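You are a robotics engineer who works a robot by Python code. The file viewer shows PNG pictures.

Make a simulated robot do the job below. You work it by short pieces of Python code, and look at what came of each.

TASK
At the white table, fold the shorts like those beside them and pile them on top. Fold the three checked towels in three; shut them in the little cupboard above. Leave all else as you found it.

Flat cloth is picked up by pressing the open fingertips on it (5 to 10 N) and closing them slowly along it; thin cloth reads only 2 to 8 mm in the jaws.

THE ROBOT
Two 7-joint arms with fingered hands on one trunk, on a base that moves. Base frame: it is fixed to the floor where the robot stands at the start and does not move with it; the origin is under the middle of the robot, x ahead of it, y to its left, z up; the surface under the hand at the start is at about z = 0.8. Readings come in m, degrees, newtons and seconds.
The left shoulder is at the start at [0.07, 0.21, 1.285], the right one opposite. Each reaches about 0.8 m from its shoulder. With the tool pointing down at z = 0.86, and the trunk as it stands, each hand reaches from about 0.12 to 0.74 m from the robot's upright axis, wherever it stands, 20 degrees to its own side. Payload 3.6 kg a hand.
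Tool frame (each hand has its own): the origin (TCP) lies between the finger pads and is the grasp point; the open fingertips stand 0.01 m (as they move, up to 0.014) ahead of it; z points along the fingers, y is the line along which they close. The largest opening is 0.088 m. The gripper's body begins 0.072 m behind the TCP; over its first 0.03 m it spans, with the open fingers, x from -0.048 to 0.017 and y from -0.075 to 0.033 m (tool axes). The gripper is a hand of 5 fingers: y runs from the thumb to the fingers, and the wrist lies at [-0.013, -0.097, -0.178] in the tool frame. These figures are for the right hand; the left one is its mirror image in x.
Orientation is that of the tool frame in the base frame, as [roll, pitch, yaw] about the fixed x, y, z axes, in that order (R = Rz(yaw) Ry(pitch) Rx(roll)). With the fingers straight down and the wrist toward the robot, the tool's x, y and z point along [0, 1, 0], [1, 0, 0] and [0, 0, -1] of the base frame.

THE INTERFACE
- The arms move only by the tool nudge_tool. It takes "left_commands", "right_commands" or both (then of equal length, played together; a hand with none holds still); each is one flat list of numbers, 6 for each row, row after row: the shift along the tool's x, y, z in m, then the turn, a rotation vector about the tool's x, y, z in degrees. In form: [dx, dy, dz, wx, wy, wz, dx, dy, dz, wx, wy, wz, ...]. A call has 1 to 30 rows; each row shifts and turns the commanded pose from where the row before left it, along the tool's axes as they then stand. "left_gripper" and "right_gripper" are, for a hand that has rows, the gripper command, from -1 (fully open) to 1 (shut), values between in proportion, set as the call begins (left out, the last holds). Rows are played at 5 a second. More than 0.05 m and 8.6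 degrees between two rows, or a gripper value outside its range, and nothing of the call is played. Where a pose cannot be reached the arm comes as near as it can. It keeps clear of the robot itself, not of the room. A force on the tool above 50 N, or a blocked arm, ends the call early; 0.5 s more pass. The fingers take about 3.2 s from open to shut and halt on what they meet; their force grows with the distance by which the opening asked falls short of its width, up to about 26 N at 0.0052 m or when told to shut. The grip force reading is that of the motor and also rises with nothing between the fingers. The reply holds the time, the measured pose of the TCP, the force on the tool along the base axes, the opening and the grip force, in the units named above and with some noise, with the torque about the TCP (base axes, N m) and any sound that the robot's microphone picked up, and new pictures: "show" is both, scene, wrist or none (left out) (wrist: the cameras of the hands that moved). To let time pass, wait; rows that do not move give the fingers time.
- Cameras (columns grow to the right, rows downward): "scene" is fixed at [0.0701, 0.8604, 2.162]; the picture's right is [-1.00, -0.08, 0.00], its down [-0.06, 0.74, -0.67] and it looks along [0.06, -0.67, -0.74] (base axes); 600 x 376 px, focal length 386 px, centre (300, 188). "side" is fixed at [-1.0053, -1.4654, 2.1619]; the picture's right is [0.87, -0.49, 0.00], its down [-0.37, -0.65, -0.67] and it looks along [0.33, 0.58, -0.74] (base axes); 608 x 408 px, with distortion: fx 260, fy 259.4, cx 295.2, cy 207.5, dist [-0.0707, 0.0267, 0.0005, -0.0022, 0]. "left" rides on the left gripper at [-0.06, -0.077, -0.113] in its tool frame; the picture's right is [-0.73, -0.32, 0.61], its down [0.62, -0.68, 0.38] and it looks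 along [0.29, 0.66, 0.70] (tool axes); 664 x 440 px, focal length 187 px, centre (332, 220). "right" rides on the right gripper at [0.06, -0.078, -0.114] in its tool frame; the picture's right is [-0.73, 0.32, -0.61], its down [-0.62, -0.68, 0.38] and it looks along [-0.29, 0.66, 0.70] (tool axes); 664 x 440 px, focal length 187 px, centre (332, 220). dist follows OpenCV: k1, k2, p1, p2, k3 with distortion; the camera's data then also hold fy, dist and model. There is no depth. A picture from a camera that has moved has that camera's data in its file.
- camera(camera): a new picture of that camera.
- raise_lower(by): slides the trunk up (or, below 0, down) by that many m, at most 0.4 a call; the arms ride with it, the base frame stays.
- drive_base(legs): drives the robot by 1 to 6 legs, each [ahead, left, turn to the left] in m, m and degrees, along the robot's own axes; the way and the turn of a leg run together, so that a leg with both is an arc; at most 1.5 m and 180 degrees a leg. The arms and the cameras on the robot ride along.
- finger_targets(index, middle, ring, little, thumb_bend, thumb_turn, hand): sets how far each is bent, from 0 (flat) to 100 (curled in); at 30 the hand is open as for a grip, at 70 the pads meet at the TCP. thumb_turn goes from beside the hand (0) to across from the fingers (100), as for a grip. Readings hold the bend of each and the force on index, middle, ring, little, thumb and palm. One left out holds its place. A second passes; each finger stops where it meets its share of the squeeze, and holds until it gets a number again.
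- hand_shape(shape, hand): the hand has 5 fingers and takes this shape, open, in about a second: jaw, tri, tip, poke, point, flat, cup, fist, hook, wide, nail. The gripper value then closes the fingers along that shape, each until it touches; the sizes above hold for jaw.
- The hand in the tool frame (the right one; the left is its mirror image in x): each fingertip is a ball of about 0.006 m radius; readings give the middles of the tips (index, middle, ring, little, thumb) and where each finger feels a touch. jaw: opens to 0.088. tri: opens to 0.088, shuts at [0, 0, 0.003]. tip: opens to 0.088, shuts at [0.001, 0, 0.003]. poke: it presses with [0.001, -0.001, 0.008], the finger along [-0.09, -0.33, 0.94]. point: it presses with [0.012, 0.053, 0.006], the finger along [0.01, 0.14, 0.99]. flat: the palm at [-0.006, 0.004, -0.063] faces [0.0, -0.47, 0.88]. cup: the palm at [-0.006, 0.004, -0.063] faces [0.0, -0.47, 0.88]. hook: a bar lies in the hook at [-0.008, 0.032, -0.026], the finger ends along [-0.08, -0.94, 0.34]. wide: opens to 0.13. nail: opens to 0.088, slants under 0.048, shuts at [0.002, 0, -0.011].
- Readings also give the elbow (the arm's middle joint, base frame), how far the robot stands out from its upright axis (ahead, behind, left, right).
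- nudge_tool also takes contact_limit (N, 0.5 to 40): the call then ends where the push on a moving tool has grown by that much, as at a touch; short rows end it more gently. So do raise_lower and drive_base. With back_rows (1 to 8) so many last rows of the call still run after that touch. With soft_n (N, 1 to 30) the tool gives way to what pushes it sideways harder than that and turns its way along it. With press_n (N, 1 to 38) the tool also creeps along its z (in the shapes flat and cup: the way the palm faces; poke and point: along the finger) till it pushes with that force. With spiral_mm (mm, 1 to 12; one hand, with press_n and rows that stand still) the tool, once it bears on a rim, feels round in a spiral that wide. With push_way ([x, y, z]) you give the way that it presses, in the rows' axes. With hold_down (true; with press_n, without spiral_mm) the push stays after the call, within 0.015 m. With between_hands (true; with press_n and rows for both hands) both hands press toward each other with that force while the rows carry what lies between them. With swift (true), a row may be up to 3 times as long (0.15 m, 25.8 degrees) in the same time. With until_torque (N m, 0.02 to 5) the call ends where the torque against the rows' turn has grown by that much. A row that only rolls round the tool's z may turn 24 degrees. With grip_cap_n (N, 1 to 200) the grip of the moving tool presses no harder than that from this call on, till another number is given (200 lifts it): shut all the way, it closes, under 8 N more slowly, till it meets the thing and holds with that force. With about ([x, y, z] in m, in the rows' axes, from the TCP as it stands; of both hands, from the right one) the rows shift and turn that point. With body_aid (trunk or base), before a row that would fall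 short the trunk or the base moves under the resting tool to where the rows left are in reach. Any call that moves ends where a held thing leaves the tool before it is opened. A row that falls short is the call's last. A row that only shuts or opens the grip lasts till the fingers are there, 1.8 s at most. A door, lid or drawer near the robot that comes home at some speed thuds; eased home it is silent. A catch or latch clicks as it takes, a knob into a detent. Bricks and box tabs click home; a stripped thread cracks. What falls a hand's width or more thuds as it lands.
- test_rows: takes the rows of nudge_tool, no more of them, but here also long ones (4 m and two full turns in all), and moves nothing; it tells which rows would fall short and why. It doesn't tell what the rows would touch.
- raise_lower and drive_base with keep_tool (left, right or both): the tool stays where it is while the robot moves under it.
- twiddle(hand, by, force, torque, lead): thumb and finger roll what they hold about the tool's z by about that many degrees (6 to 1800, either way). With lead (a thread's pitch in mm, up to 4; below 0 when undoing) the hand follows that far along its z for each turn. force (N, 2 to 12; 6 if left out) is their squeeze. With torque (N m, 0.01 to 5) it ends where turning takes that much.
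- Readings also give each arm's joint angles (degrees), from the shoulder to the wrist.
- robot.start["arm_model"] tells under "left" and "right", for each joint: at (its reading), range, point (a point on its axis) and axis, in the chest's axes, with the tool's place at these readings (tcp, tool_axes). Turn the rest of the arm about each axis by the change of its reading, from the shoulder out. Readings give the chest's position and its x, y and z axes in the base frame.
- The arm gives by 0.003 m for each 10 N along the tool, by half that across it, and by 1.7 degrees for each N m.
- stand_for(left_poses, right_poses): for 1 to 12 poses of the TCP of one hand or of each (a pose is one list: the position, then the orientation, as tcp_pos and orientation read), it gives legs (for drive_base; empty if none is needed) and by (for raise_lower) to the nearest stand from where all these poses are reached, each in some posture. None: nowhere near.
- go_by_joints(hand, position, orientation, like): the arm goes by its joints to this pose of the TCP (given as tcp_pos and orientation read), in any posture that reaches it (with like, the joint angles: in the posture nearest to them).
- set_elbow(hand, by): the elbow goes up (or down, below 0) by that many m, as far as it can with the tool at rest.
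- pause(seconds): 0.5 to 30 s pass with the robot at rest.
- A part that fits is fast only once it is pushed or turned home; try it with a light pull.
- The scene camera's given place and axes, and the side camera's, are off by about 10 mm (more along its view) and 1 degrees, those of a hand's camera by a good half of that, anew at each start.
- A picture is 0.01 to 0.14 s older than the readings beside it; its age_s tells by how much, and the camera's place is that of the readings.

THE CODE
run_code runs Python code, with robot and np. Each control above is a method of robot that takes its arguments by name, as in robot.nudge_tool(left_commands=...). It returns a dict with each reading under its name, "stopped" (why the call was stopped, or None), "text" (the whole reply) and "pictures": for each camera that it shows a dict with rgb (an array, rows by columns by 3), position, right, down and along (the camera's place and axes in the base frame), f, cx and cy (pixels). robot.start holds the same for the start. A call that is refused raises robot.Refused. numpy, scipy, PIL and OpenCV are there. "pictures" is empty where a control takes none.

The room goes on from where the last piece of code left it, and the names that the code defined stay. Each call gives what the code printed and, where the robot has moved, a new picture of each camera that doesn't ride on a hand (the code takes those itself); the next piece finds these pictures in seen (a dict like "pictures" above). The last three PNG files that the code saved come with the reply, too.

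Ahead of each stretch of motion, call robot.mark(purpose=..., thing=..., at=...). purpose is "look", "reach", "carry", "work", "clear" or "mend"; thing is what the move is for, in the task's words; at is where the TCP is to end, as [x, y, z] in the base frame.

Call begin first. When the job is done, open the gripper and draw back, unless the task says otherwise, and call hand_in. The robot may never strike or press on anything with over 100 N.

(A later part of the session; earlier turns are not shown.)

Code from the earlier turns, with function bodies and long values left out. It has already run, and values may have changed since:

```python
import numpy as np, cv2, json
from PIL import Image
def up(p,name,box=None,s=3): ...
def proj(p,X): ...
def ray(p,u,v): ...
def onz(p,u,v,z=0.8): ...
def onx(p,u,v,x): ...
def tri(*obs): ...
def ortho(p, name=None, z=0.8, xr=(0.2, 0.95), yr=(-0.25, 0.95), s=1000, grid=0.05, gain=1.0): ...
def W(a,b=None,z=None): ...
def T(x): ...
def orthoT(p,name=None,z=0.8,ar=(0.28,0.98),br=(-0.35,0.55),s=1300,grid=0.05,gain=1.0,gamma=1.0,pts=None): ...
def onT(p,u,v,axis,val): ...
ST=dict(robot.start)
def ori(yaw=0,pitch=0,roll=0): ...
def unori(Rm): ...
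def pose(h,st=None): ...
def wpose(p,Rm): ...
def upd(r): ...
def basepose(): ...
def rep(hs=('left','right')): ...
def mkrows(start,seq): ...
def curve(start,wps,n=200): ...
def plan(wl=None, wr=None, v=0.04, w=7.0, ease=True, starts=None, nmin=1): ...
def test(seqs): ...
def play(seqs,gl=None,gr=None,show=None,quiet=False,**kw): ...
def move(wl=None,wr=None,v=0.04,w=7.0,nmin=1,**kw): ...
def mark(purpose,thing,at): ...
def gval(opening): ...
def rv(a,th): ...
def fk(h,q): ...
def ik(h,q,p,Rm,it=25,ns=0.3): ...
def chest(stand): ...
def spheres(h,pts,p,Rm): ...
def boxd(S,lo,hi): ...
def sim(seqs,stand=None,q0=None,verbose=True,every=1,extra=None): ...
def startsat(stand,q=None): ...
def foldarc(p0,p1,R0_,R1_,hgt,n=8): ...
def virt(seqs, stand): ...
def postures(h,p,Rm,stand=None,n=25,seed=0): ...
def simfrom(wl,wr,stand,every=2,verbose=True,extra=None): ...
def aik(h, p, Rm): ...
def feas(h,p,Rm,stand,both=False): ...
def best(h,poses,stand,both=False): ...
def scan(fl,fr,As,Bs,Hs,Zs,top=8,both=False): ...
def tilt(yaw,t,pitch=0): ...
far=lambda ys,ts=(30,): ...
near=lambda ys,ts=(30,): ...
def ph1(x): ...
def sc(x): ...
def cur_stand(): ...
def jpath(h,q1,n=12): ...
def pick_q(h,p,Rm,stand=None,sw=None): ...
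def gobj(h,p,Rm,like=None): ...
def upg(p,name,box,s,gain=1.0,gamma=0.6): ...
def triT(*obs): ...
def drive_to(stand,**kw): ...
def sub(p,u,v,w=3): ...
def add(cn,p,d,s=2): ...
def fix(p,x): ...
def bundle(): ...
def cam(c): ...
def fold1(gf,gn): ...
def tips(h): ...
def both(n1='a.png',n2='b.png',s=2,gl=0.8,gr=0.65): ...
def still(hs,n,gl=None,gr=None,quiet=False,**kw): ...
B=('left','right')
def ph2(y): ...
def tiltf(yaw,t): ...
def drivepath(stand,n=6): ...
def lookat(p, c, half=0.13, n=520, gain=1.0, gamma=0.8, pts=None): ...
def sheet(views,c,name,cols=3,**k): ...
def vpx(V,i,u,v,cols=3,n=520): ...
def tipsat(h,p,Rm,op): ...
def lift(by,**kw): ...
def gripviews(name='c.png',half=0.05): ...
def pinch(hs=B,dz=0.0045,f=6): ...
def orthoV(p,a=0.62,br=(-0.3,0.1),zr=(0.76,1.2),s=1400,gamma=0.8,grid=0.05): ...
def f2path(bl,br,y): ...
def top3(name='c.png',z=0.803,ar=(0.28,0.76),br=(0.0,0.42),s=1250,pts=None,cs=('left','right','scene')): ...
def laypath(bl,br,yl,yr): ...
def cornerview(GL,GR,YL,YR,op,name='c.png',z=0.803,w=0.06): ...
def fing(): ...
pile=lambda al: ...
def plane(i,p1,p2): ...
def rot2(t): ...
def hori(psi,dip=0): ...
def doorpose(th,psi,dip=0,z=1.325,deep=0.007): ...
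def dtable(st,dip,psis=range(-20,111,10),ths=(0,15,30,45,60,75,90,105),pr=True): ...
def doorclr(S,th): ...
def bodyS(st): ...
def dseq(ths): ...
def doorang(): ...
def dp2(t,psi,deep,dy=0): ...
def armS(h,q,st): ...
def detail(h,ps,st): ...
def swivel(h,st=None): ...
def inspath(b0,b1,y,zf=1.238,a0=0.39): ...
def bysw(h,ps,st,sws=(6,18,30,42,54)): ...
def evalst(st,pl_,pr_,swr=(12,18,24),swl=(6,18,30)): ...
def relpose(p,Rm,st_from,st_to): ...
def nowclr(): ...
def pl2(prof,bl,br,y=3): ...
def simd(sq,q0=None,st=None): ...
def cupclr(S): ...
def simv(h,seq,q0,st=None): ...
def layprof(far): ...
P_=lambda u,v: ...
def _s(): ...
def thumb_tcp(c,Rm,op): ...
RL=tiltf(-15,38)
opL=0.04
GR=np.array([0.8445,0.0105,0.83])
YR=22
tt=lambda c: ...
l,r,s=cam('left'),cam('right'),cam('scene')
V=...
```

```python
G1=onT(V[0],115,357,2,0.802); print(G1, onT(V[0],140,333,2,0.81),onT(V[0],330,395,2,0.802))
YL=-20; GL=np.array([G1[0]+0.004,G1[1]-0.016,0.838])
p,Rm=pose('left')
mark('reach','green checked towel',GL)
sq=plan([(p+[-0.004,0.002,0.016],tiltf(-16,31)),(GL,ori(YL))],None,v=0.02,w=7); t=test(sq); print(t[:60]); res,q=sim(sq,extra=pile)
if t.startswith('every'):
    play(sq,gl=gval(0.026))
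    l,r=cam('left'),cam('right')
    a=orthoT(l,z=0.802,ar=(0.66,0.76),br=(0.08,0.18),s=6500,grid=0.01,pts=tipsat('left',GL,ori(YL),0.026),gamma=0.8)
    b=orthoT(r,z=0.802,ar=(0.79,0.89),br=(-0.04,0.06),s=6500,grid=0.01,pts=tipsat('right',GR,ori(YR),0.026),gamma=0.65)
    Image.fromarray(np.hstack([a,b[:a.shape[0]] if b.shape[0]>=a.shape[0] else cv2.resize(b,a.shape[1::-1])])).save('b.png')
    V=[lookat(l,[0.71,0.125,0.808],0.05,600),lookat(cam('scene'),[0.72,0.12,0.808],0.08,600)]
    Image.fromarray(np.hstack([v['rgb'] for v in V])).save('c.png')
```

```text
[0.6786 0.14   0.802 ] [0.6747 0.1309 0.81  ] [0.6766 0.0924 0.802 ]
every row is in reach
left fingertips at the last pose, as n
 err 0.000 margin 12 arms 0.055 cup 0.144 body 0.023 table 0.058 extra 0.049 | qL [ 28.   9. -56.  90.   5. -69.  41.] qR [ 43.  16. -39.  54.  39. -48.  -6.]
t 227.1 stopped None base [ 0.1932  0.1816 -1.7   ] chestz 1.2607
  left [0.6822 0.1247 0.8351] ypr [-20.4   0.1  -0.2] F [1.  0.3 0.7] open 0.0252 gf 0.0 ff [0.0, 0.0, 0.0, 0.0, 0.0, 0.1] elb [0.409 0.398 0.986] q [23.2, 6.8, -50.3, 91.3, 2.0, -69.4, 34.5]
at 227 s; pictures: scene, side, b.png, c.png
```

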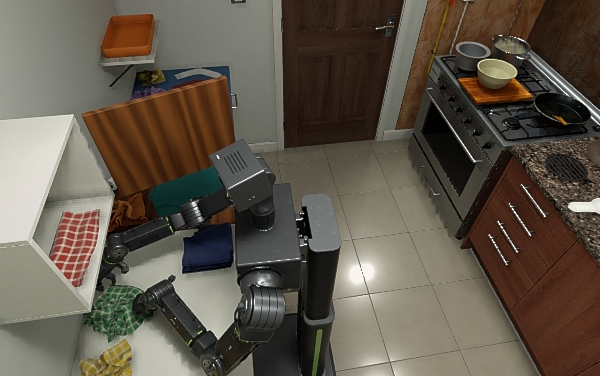

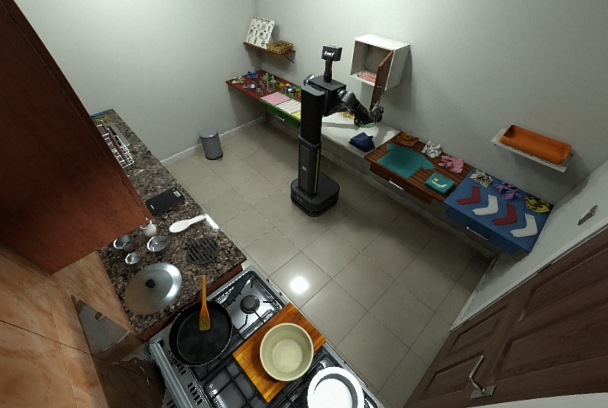

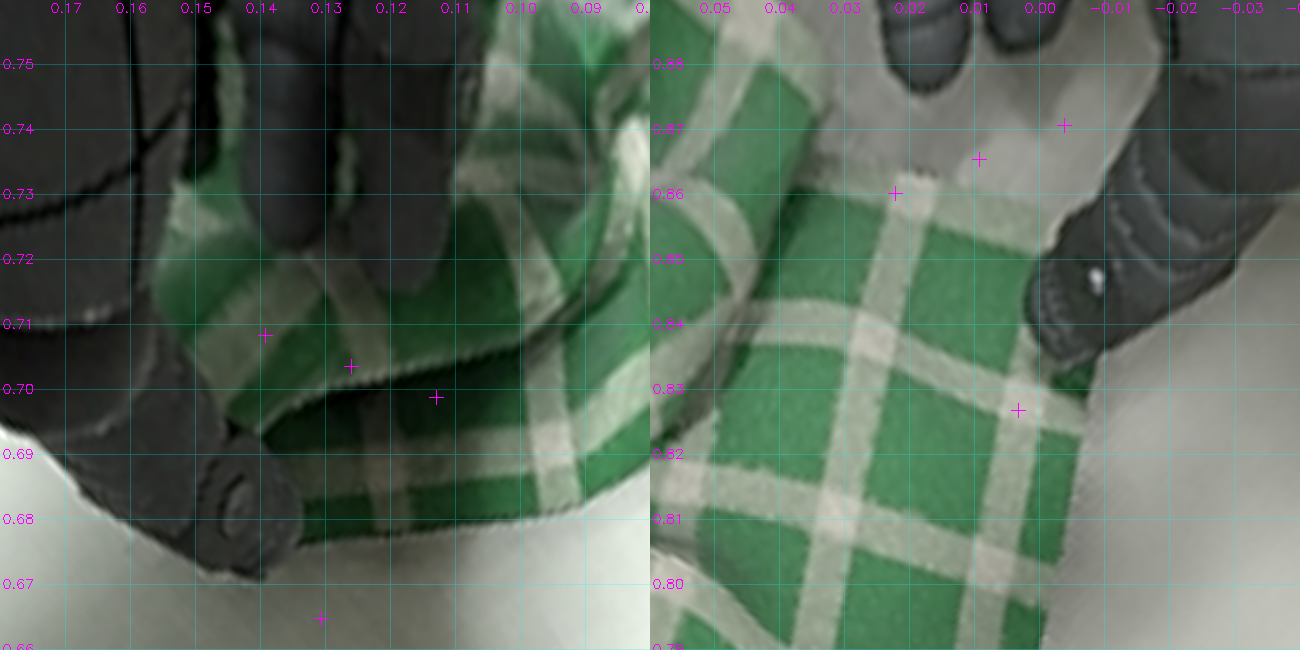

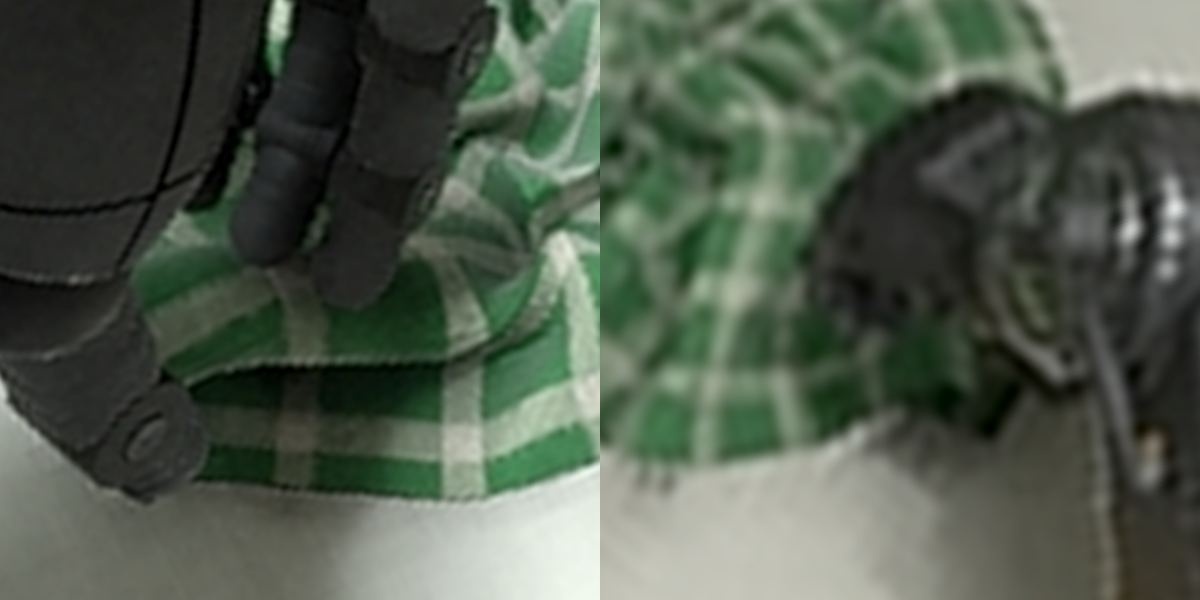

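```python
o0=0.022; C0=np.array([0.6835,0.129,0.8075]); YL=-6
def tp_(c,y,t,o): Rm=tiltf(y,t); return (thumb_tcp(c,Rm,o),Rm)
wl=[tp_(C0+[-0.003,0,0.014],YL-3,20,o0),tp_(C0+[0,0,0.003],YL,22,o0),tp_(C0,YL,18,o0),tp_(C0,YL,3,o0)]
sq=plan(wl,None,v=0.012,w=7); t=test(sq); print(len(sq['left']),t[:60]); res,q=sim(sq,extra=pile)
if t.startswith('every') and res[:,2].min()>0.01:
    mark('work','green checked towel',wl[-1][0])
    play(sq,gl=gval(o0)); print(ST['left_finger forces'])
    l=cam('left'); V=[lookat(l,[0.70,0.125,0.808],0.05,600),lookat(cam('scene'),[0.72,0.12,0.808],0.08,600)]
    Image.fromarray(np.hstack([v['rgb'] for v in V])).save('c.png')
```

```text
9 every row is in reach
left fingertips at the last pose, as n
 err 0.000 margin 13 arms 0.072 cup 0.144 body 0.024 table 0.059 extra 0.071 | qL [ 22.   1. -49.  82. -12. -67.  49.] qR [ 43.  16. -39.  54.  39. -48.  -6.]
t 229.5 stopped None base [ 0.1933  0.1815 -1.7   ] chestz 1.2604
  left [0.7002 0.1273 0.8121] ypr [-6.1  3.1  0.4] F [ 0.6 -0.   5.3] open 0.0231 gf 0.1 ff [0.0, 0.1, 0.0, 0.1, 0.0, 0.0] elb [0.396 0.366 0.98 ] q [20.4, 0.7, -47.4, 83.3, -13.2, -67.9, 47.0]
[0.0, 0.1, 0.0, 0.1, 0.0, 0.0]
at 229 s; pictures: scene, side, c.png
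```

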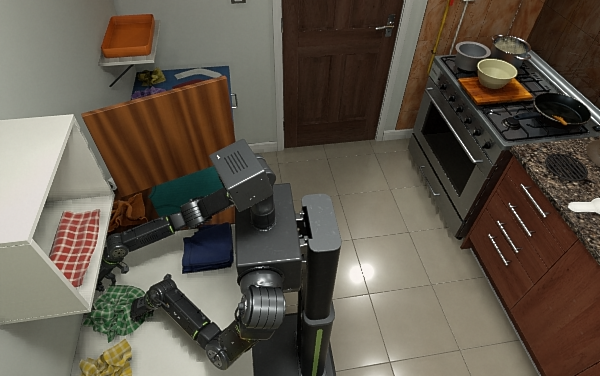

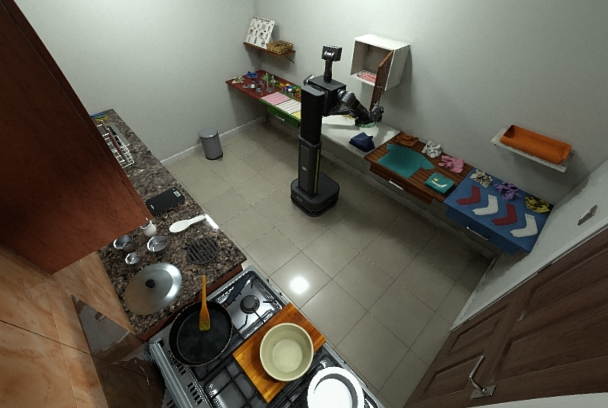

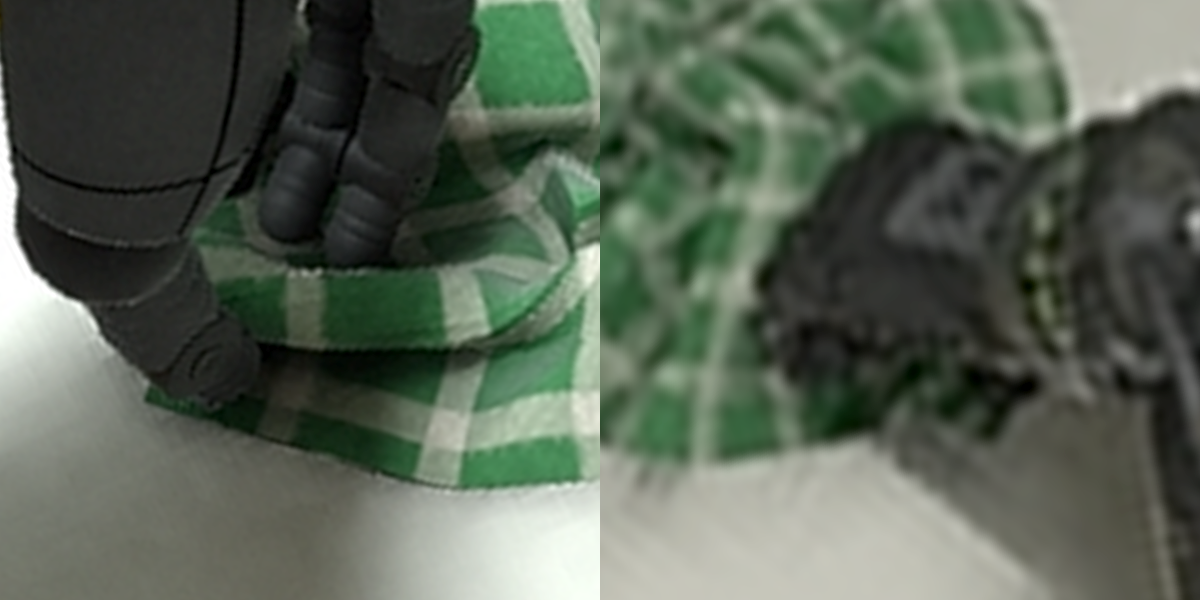

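```python
still(('left',),10,gl=gval(0.072),press_n=4); print(ST['left_finger forces'],ST['left_fingertips'])
l=cam('left'); V=[lookat(l,[0.70,0.125,0.808],0.06,600),lookat(cam('scene'),[0.72,0.12,0.808],0.08,600)]
a=orthoT(l,z=0.802,ar=(0.63,0.75),br=(0.06,0.18),s=5000,grid=0.01,gamma=0.8)
Image.fromarray(np.hstack([v['rgb'] for v in V]+[cv2.resize(a,(600,600))])).save('c.png')
```

```text
t 232.3 stopped None base [ 0.1933  0.1815 -1.7   ] chestz 1.2605
  left [0.6999 0.1275 0.8126] ypr [-6.1  2.9  0.5] F [ 1.  -0.   4.1] open 0.064 gf 0.9 ff [0.0, 0.0, 0.0, 0.1, 0.1, 0.1] elb [0.396 0.366 0.98 ] q [20.4, 0.7, -47.4, 83.4, -13.1, -68.1, 46.8]
[0.0, 0.0, 0.0, 0.1, 0.1, 0.1] [[-0.0049, 0.0352, 0.0039], [0.0093, 0.0373, 0.0027], [0.0234, 0.0304, 0.0009], [0.0365, 0.0316, -0.0099], [-0.0004, -0.0398, 0.0021]]
at 232 s; pictures: scene, side, c.png
```

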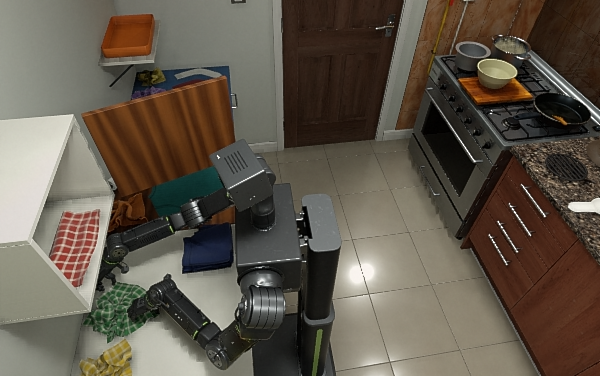

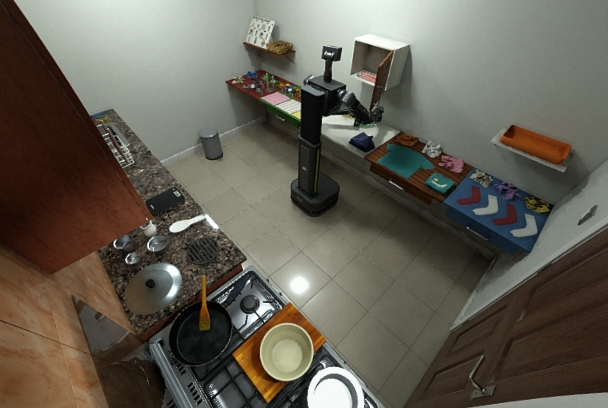

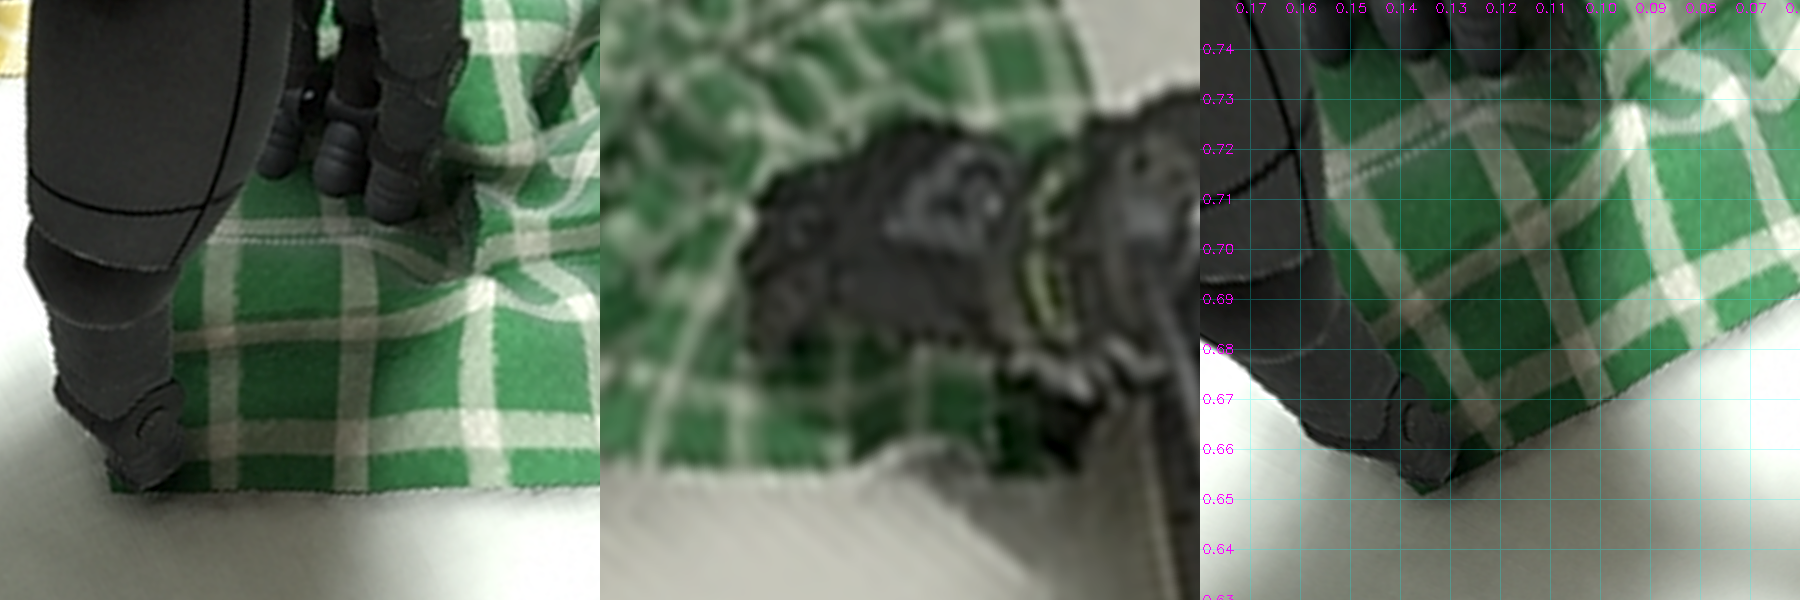

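```python
YL=-8; GL=np.array([0.667,0.1295,0.8165]); GR=np.array([0.8435,0.004,0.8165])
p,Rm=pose('left'); pr=pose('right')[0]
mark('reach','green checked towel',GL)
move([(p+[0,0,0.011],ori(YL,2))],None,v=0.01,nmin=2,quiet=True)
sq=plan([(GL+[0.012,0,0.008],ori(YL)),(GL+[0,0,0.005],ori(YL)),(GL,ori(YL))],[(GR+[0,0.002,0.011],ori(YR)),(GR+[0,0,0.005],ori(YR)),(GR,ori(YR))],v=0.007,w=7,nmin=7); t=test(sq); print(len(sq['left']),t[:60])
play(sq,gl=gval(0.026),gr=gval(0.026)); fing()
l,r=cam('left'),cam('right')
a=orthoT(l,z=0.802,ar=(0.62,0.72),br=(0.08,0.18),s=6500,grid=0.01,pts=tipsat('left',*pose('left'),0.026),gamma=0.8)
b=orthoT(r,z=0.802,ar=(0.79,0.89),br=(-0.04,0.06),s=6500,grid=0.01,pts=tipsat('right',*pose('right'),0.026),gamma=0.65)
Image.fromarray(np.hstack([cv2.resize(a,(650,650)),cv2.resize(b,(650,650))])).save('b.png')
```

```text
8 every row is in reach
left fingertips at the last pose, as n
t 235.3 stopped None base [ 0.1933  0.1815 -1.7   ] chestz 1.2604
  left [0.6674 0.1293 0.8166] ypr [-8.  -0.   0.2] F [0.4 0.1 0.7] open 0.0245 gf 0.0 ff [0.1, 0.0, 0.0, 0.1, 0.1, 0.0] elb [0.379 0.376 0.972] q [17.1, 2.5, -47.8, 90.5, -11.1, -72.8, 44.3]
  right [0.8434 0.004  0.817 ] ypr [21.9 -0.1  0. ] F [ 0.5 -0.8  0.3] open 0.0248 gf 0.0 ff [0.0, 0.0, 0.1, 0.1, 0.1, 0.0] elb [ 0.476 -0.105  1.056] q [42.8, 15.7, -38.6, 51.5, 40.6, -46.2, -8.3]
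left 0.0 0.0245 [[-0.0047, 0.0192, 0.0044], [0.0085, 0.0194, 0.0034], [0.0, -0.0195, 0.0033]]
right 0.0 0.0248 [[0.0053, 0.0194, 0.0038], [-0.0085, 0.0193, 0.0027], [-0.0002, -0.0206, 0.0032]]
at 235 s; pictures: scene, side, b.png
```

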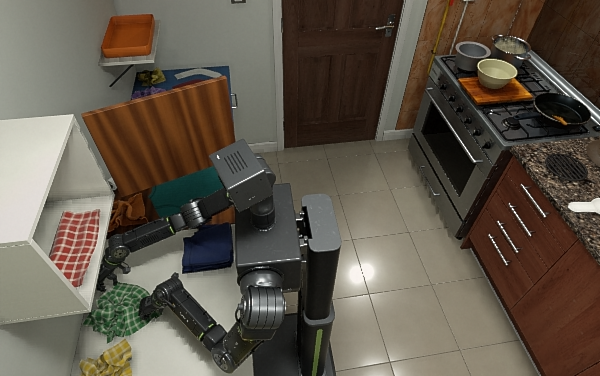

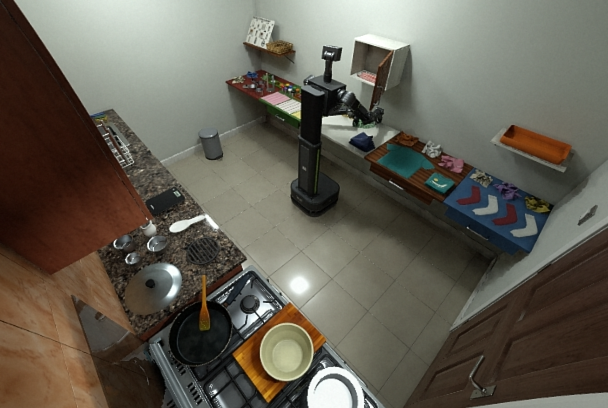

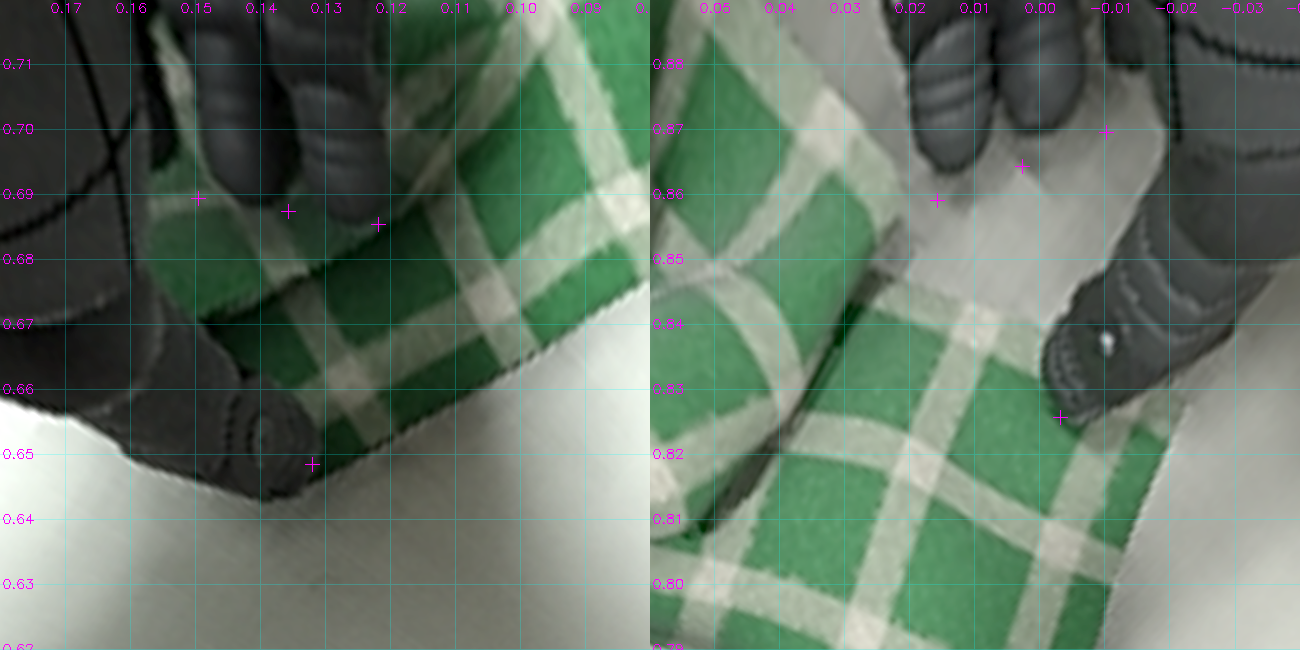

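```python
YL=8; GL=np.array([0.649,0.128,0.832]); GR=np.array([0.818,-0.004,0.824])
p,Rm=pose('left'); pr=pose('right')[0]
mark('mend','green checked towel',GL)
sq=plan([(p+[0.002,0,0.014],ori(-4)),(GL,ori(YL))],[(pr+[-0.006,-0.002,0.007],ori(YR)),(GR,ori(YR))],v=0.012,w=7); t=test(sq); print(len(sq['left']),t[:60]); res,q=sim(sq,extra=pile)
if t.startswith('every'):
    play(sq)
def cv2v(name='b.png',w=0.05,op=0.026):
    ims=[]
    for h,g in(('left',0.8),('right',0.65)):
        p,Rm=pose(h); a0,b0=round(p[0],2),round(p[1],2)
        ims.append(cv2.resize(orthoT(cam(h),z=0.802,ar=(a0-w,a0+w),br=(b0-w,b0+w),s=int(325/w),grid=0.01,pts=tipsat(h,p,Rm,op),gamma=g),(650,650)))
    Image.fromarray(np.hstack(ims)).save(name)
cv2v()
```

```text
5 every row is in reach
left fingertips at the last pose, as n
 err 0.000 margin 3 arms 0.088 cup 0.149 body -0.013 table 0.080 extra 0.080 | qL [  6. -12. -36.  92. -33. -77.  45.] qR [ 42.  25. -49.  63.  45. -46.   2.]
t 236.7 stopped None base [ 0.1932  0.1816 -1.7   ] chestz 1.2601
  left [0.6491 0.128  0.8316] ypr [ 8.  -0.2 -0.1] F [1.4 0.7 0.7] open 0.0245 gf 0.0 ff [0.1, 0.0, 0.0, 0.0, 0.0, 0.0] elb [0.342 0.329 0.966] q [9.7, -7.0, -41.5, 92.6, -27.4, -80.9, 50.8]
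  right [ 0.818  -0.004   0.8238] ypr [21.9 -0.1  0. ] F [1.3 0.3 0.1] open 0.0248 gf 0.0 ff [0.0, 0.0, 0.0, 0.0, 0.1, 0.0] elb [ 0.452 -0.13   1.042] q [37.6, 20.7, -38.0, 63.7, 38.5, -50.0, -3.4]
at 237 s; pictures: scene, side, b.png
```

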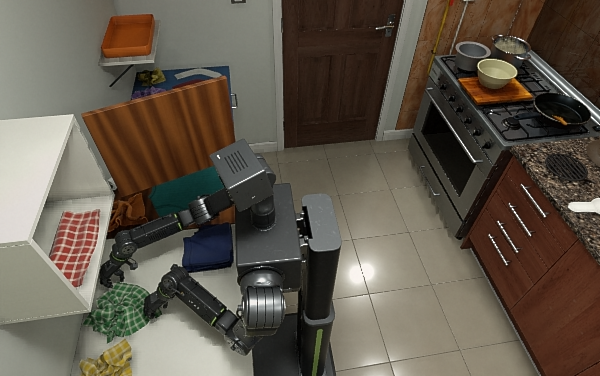

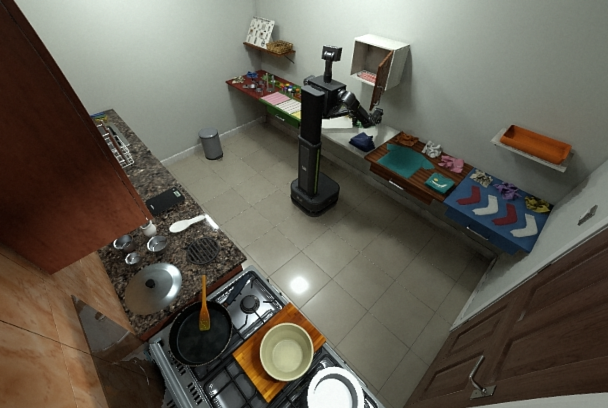

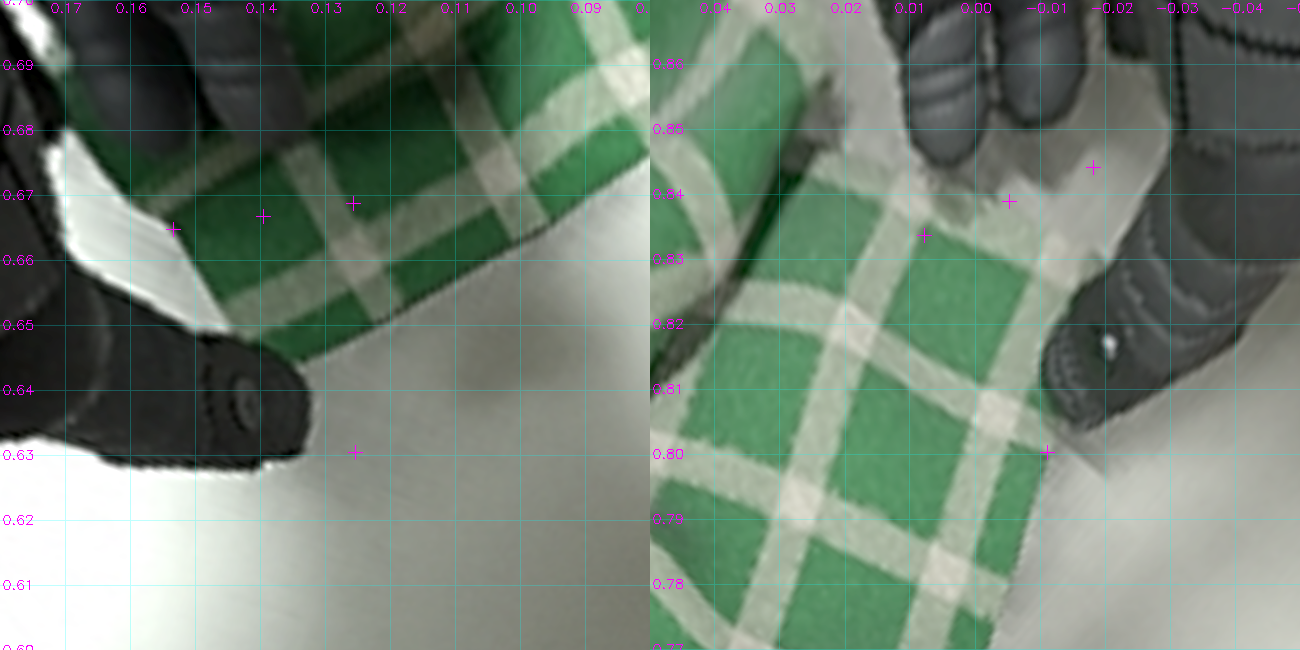

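```python
YL=-6; GL=np.array([0.657,0.129,0.8155]); GR=np.array([0.8172,-0.001,0.8155])
mark('reach','green checked towel',GL)
sq=plan([(GL+[0,0,0.008],ori(YL+2)),(GL,ori(YL))],[(GR+[0,0,0.005],ori(YR)),(GR,ori(YR))],v=0.012,w=7); play(sq,quiet=True)
pinch(B,dz=0.0045,f=6); fing()
l,r=cam('left'),cam('right')
V=[lookat(l,pose('left')[0],0.05,600),lookat(r,pose('right')[0],0.05,600,gamma=0.65)]
Image.fromarray(np.hstack([v['rgb'] for v in V])).save('b.png')
```

```text
[('left', np.float64(0.8119), 5.2), ('right', np.float64(0.8093), 11.3)]
t 241.8 stopped None base [ 0.1932  0.1816 -1.7   ] chestz 1.2605
  left [0.6565 0.1287 0.8115] ypr [-6.   0.2 -0.2] F [ 0.9 -1.   4.7] open 0.0 gf 7.9 ff [0.0, 0.1, 0.1, 0.0, 0.0, 0.0] elb [0.359 0.364 0.966] q [12.8, -0.1, -44.6, 91.1, -15.7, -72.1, 43.2]
  right [0.8174 0.0005 0.8093] ypr [22.3  0.3  0.2] F [-0.6  0.6  4. ] open 0.0 gf 7.9 ff [0.0, 0.1, 0.1, 0.1, 0.0, 0.1] elb [ 0.452 -0.123  1.04 ] q [37.4, 19.3, -38.3, 60.4, 39.1, -47.1, -5.3]
left 7.9 0.0 [[-0.0064, 0.003, 0.0033], [0.0095, -0.0013, 0.0014], [0.0014, 0.001, 0.0014]]
right 7.9 0.0 [[0.0065, 0.0003, 0.0032], [-0.009, -0.0003, 0.0031], [-0.0022, -0.0003, 0.0024]]
at 242 s; pictures: scene, side, b.png
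```

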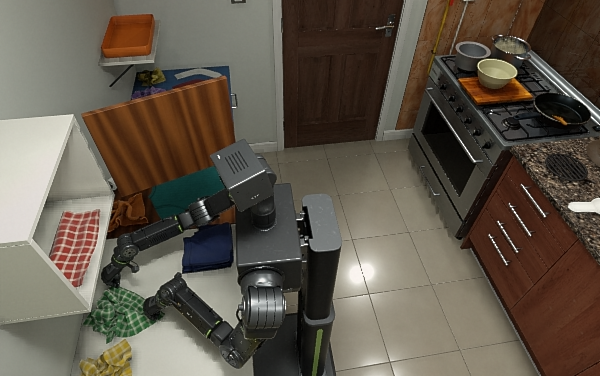

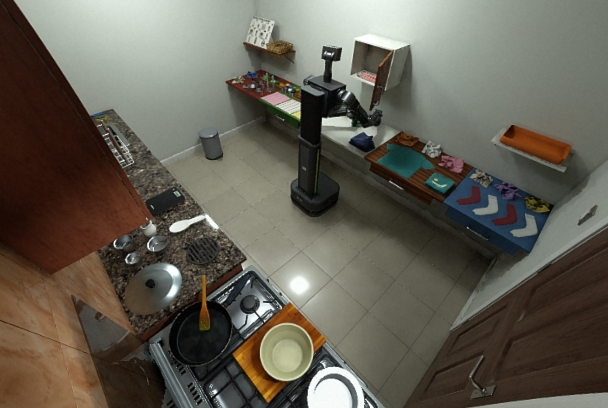

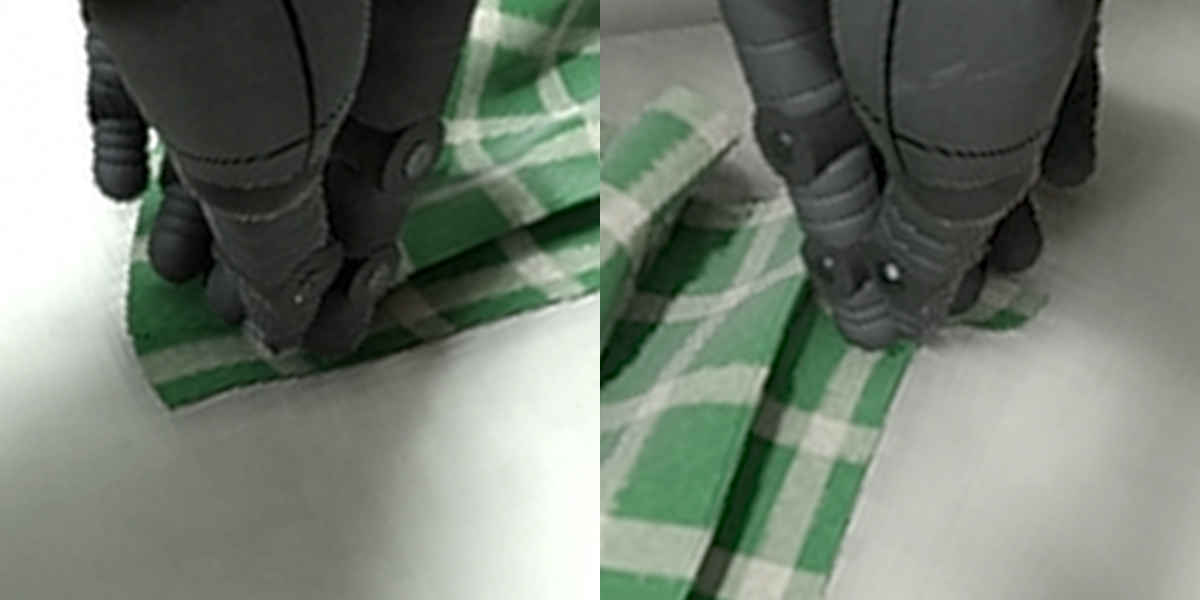

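```python
pl,pr=pose('left')[0],pose('right')[0]
mark('mend','green checked towel',pl+[0,0,0.02])
move([(pl+[0,0,0.02],ori(YL))],[(pr+[0,0,0.02],ori(YR))],v=0.012,quiet=True)
l,r=cam('left'),cam('right')
V=[lookat(l,pose('left')[0]-[0,0,0.015],0.06,600),lookat(r,pose('right')[0]-[0,0,0.015],0.06,600,gamma=0.65)]
Image.fromarray(np.hstack([v['rgb'] for v in V])).save('c.png'); cv2v(w=0.06); fing()
```

```text
left 3.1 0.0 [[-0.006, 0.0053, 0.0045], [0.0095, -0.0002, 0.0018], [0.0009, -0.0012, 0.0022]]
right 3.1 0.0 [[0.0051, 0.0008, 0.0028], [-0.0101, 0.0014, 0.003], [-0.0025, -0.0023, 0.0021]]
at 244 s; pictures: scene, side, c.png, b.png
```

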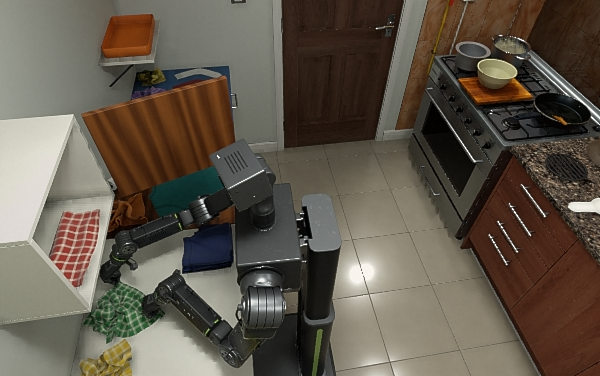

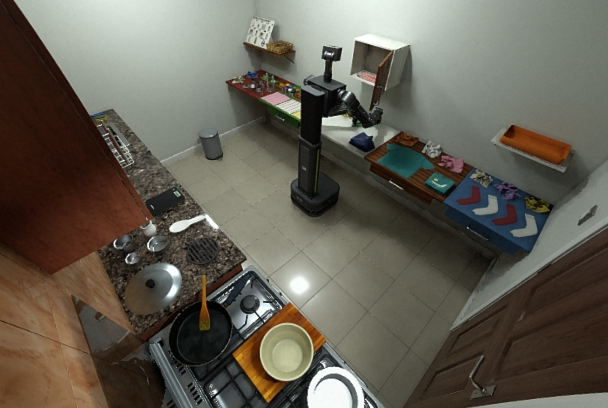

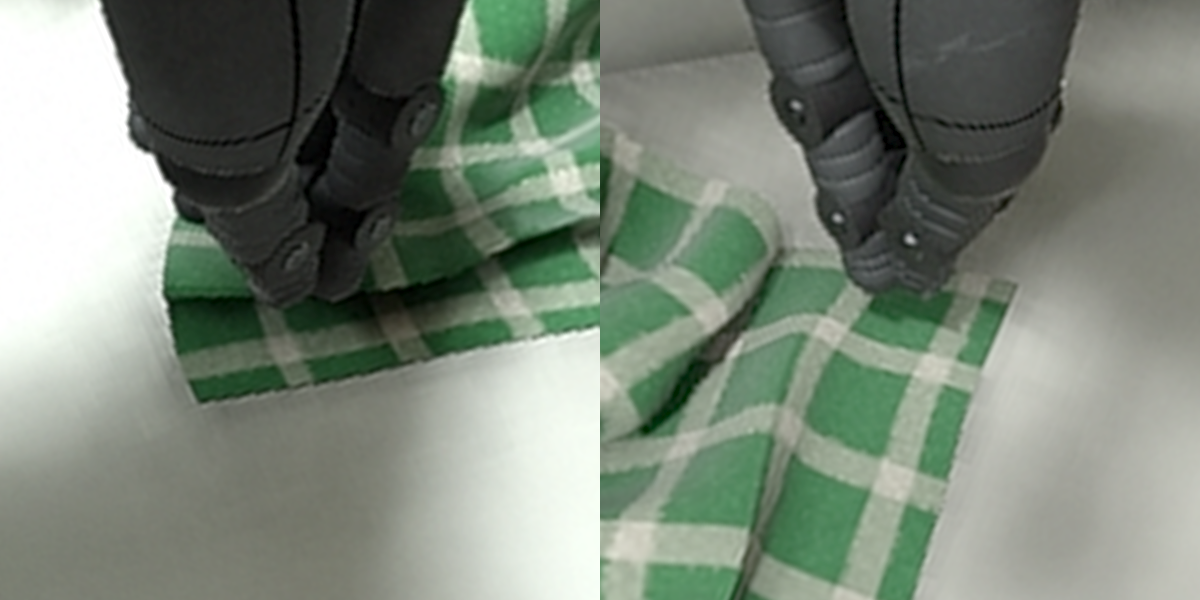

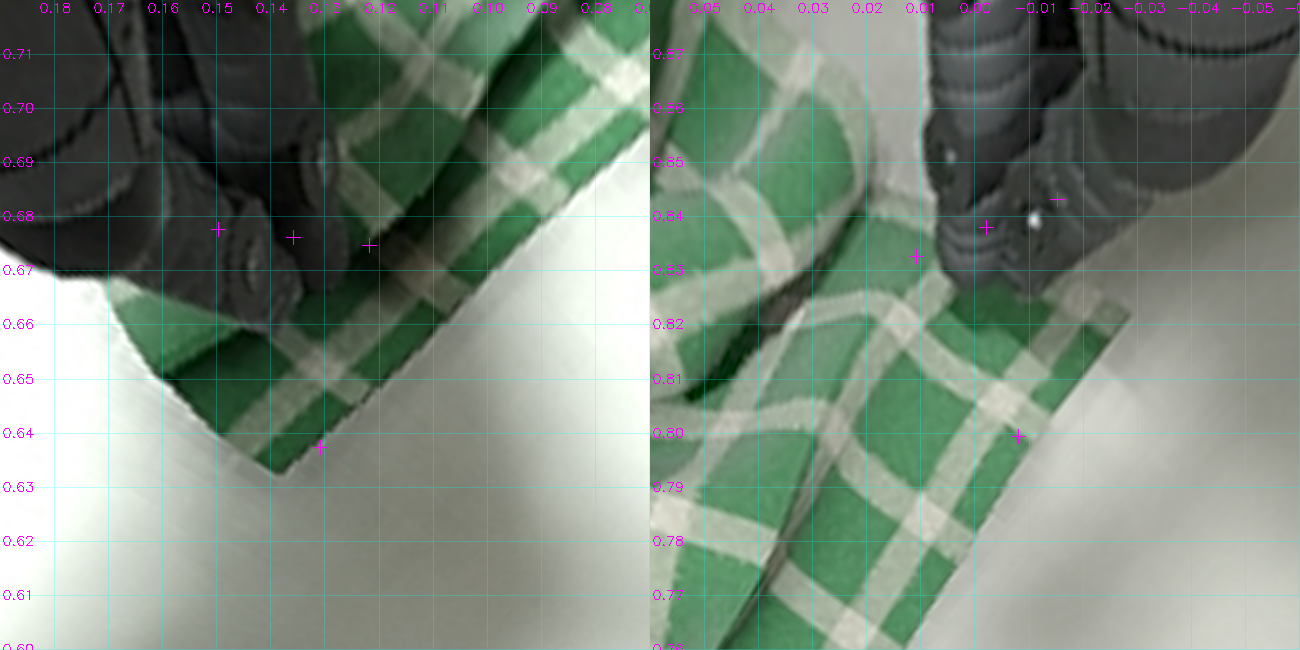

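```python
op=0.019; YL=-6; YR=-10
GL=np.array([0.6565,0.1365,0.8165]); GR=np.array([0.8125,-0.0065,0.8155])
mark('reach','green checked towel',GL)
sq=plan([(GL+[0,0,0.013],ori(YL,3)),(GL,ori(YL,3))],[(GR+[0,0,0.012],ori(YR+3,3)),(GR,ori(YR,3))],v=0.008,w=7); t=test(sq); print(len(sq['left']),t[:60]); res,q=sim(sq,extra=pile)
if t.startswith('every') and res[:,2].min()>0.01:
    play(sq,gl=gval(op),gr=gval(op)); fing(); cv2v(op=op)
```

```text
8 every row is in reach
left fingertips at the last pose, as n
 err 0.000 margin 6 arms 0.073 cup 0.157 body 0.005 table 0.073 extra 0.081 | qL [  9.  -1. -42.  93. -19. -69.  41.] qR [ 37.  22. -50.  69.  11. -56.  51.]
t 246.2 stopped None base [ 0.1932  0.1816 -1.7   ] chestz 1.2605
  left [0.6567 0.1363 0.8164] ypr [-6.   3.1  0.1] F [0.6 0.6 0.7] open 0.0189 gf 0.0 ff [0.1, 0.0, 0.0, 0.1, 0.0, 0.1] elb [0.35  0.372 0.963] q [11.2, 1.4, -44.8, 94.0, -18.0, -70.8, 43.8]
  right [ 0.8119 -0.0064  0.8162] ypr [-10.    2.8   0.1] F [ 1.2 -0.8 -0.4] open 0.0178 gf 0.1 ff [0.1, 0.0, 0.0, 0.0, 0.0, 0.0] elb [ 0.427 -0.096  1.012] q [30.0, 13.8, -31.7, 70.4, 2.6, -57.7, 38.4]
left 0.0 0.0189 [[-0.0053, 0.0158, 0.0037], [0.0098, 0.0154, 0.0045], [-0.0001, -0.0161, 0.0023]]
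right 0.1 0.0178 [[0.0052, 0.0161, 0.0044], [-0.0089, 0.015, 0.0036], [0.0006, -0.0159, 0.0028]]
at 246 s; pictures: scene, side, b.png
```

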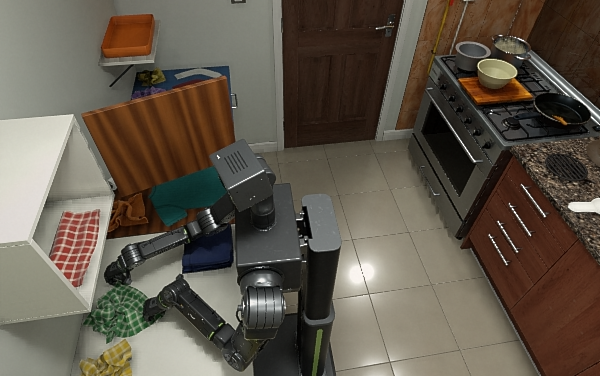

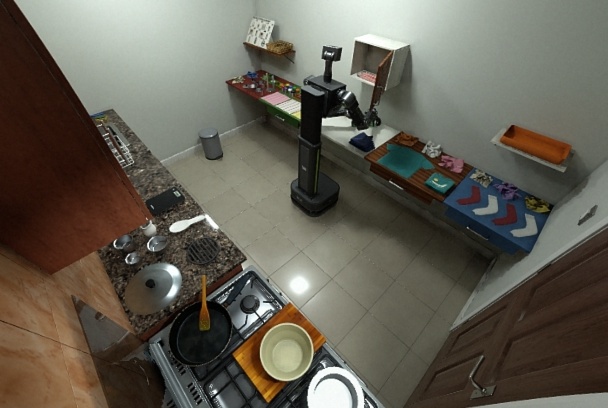

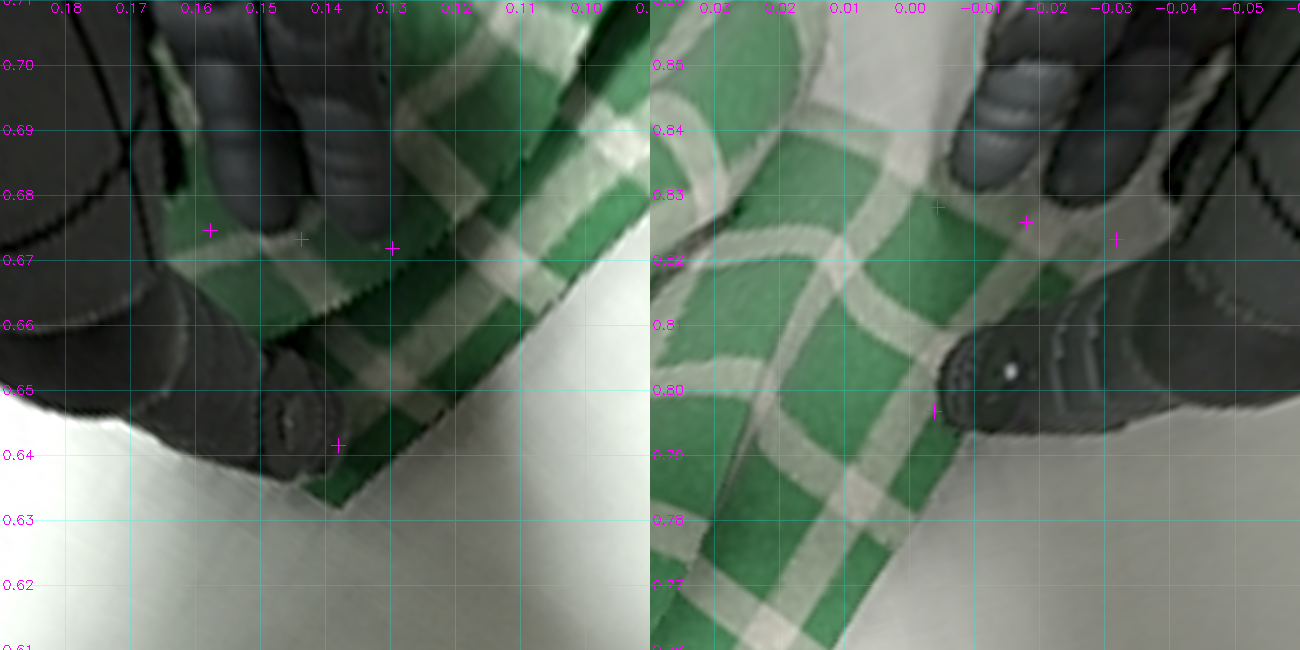

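```python
def pinch2(tl,tr,f=7):
    move([(np.array(tl),pose('left')[1])] if tl is not None else None,[(np.array(tr),pose('right')[1])] if tr is not None else None,v=0.004,press_n=f,nmin=4,quiet=True)
    hs=[h for h,t_ in zip(B,(tl,tr)) if t_ is not None]
    print([(h,round(pose(h)[0][2],4),round(ST[h+'_force'][2],1)) for h in hs])
    still(hs,2,gl=1 if 'left' in hs else None,gr=1 if 'right' in hs else None,press_n=f); fing()
pinch2([0.6565,0.1363,0.812],[0.8102,-0.0047,0.8115])
l,r=cam('left'),cam('right')
V=[lookat(l,pose('left')[0],0.05,600),lookat(r,pose('right')[0],0.05,600,gamma=0.65)]
Image.fromarray(np.hstack([v['rgb'] for v in V])).save('b.png')
```

```text
[('left', np.float64(0.8121), 14.1), ('right', np.float64(0.8098), 9.8)]
t 249.7 stopped None base [ 0.1932  0.1816 -1.7   ] chestz 1.2606
  left [0.6567 0.1366 0.8131] ypr [-6.   3.3  0. ] F [1.7 0.5 6.9] open 0.0 gf 7.3 ff [0.0, 0.1, 0.0, 0.0, 0.0, 0.1] elb [0.35  0.372 0.963] q [11.2, 1.4, -44.7, 93.0, -18.2, -69.7, 44.0]
  right [ 0.8104 -0.0032  0.8096] ypr [-9.9  2.9 -0. ] F [-1.8  0.8  5.6] open 0.0 gf 8.3 ff [0.1, 0.0, 0.0, 0.0, 0.0, 0.0] elb [ 0.428 -0.092  1.011] q [30.0, 13.1, -31.8, 68.7, 1.8, -56.4, 38.7]
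left 7.3 0.0 [[-0.0051, 0.0014, 0.0023], [0.0097, 0.0036, 0.0046], [-0.0001, -0.0053, 0.0021]]
right 8.3 0.0 [[0.0045, 0.0017, 0.0036], [-0.0088, -0.0029, 0.0034], [-0.0012, -0.0028, 0.0033]]
at 250 s; pictures: scene, side, b.png
```

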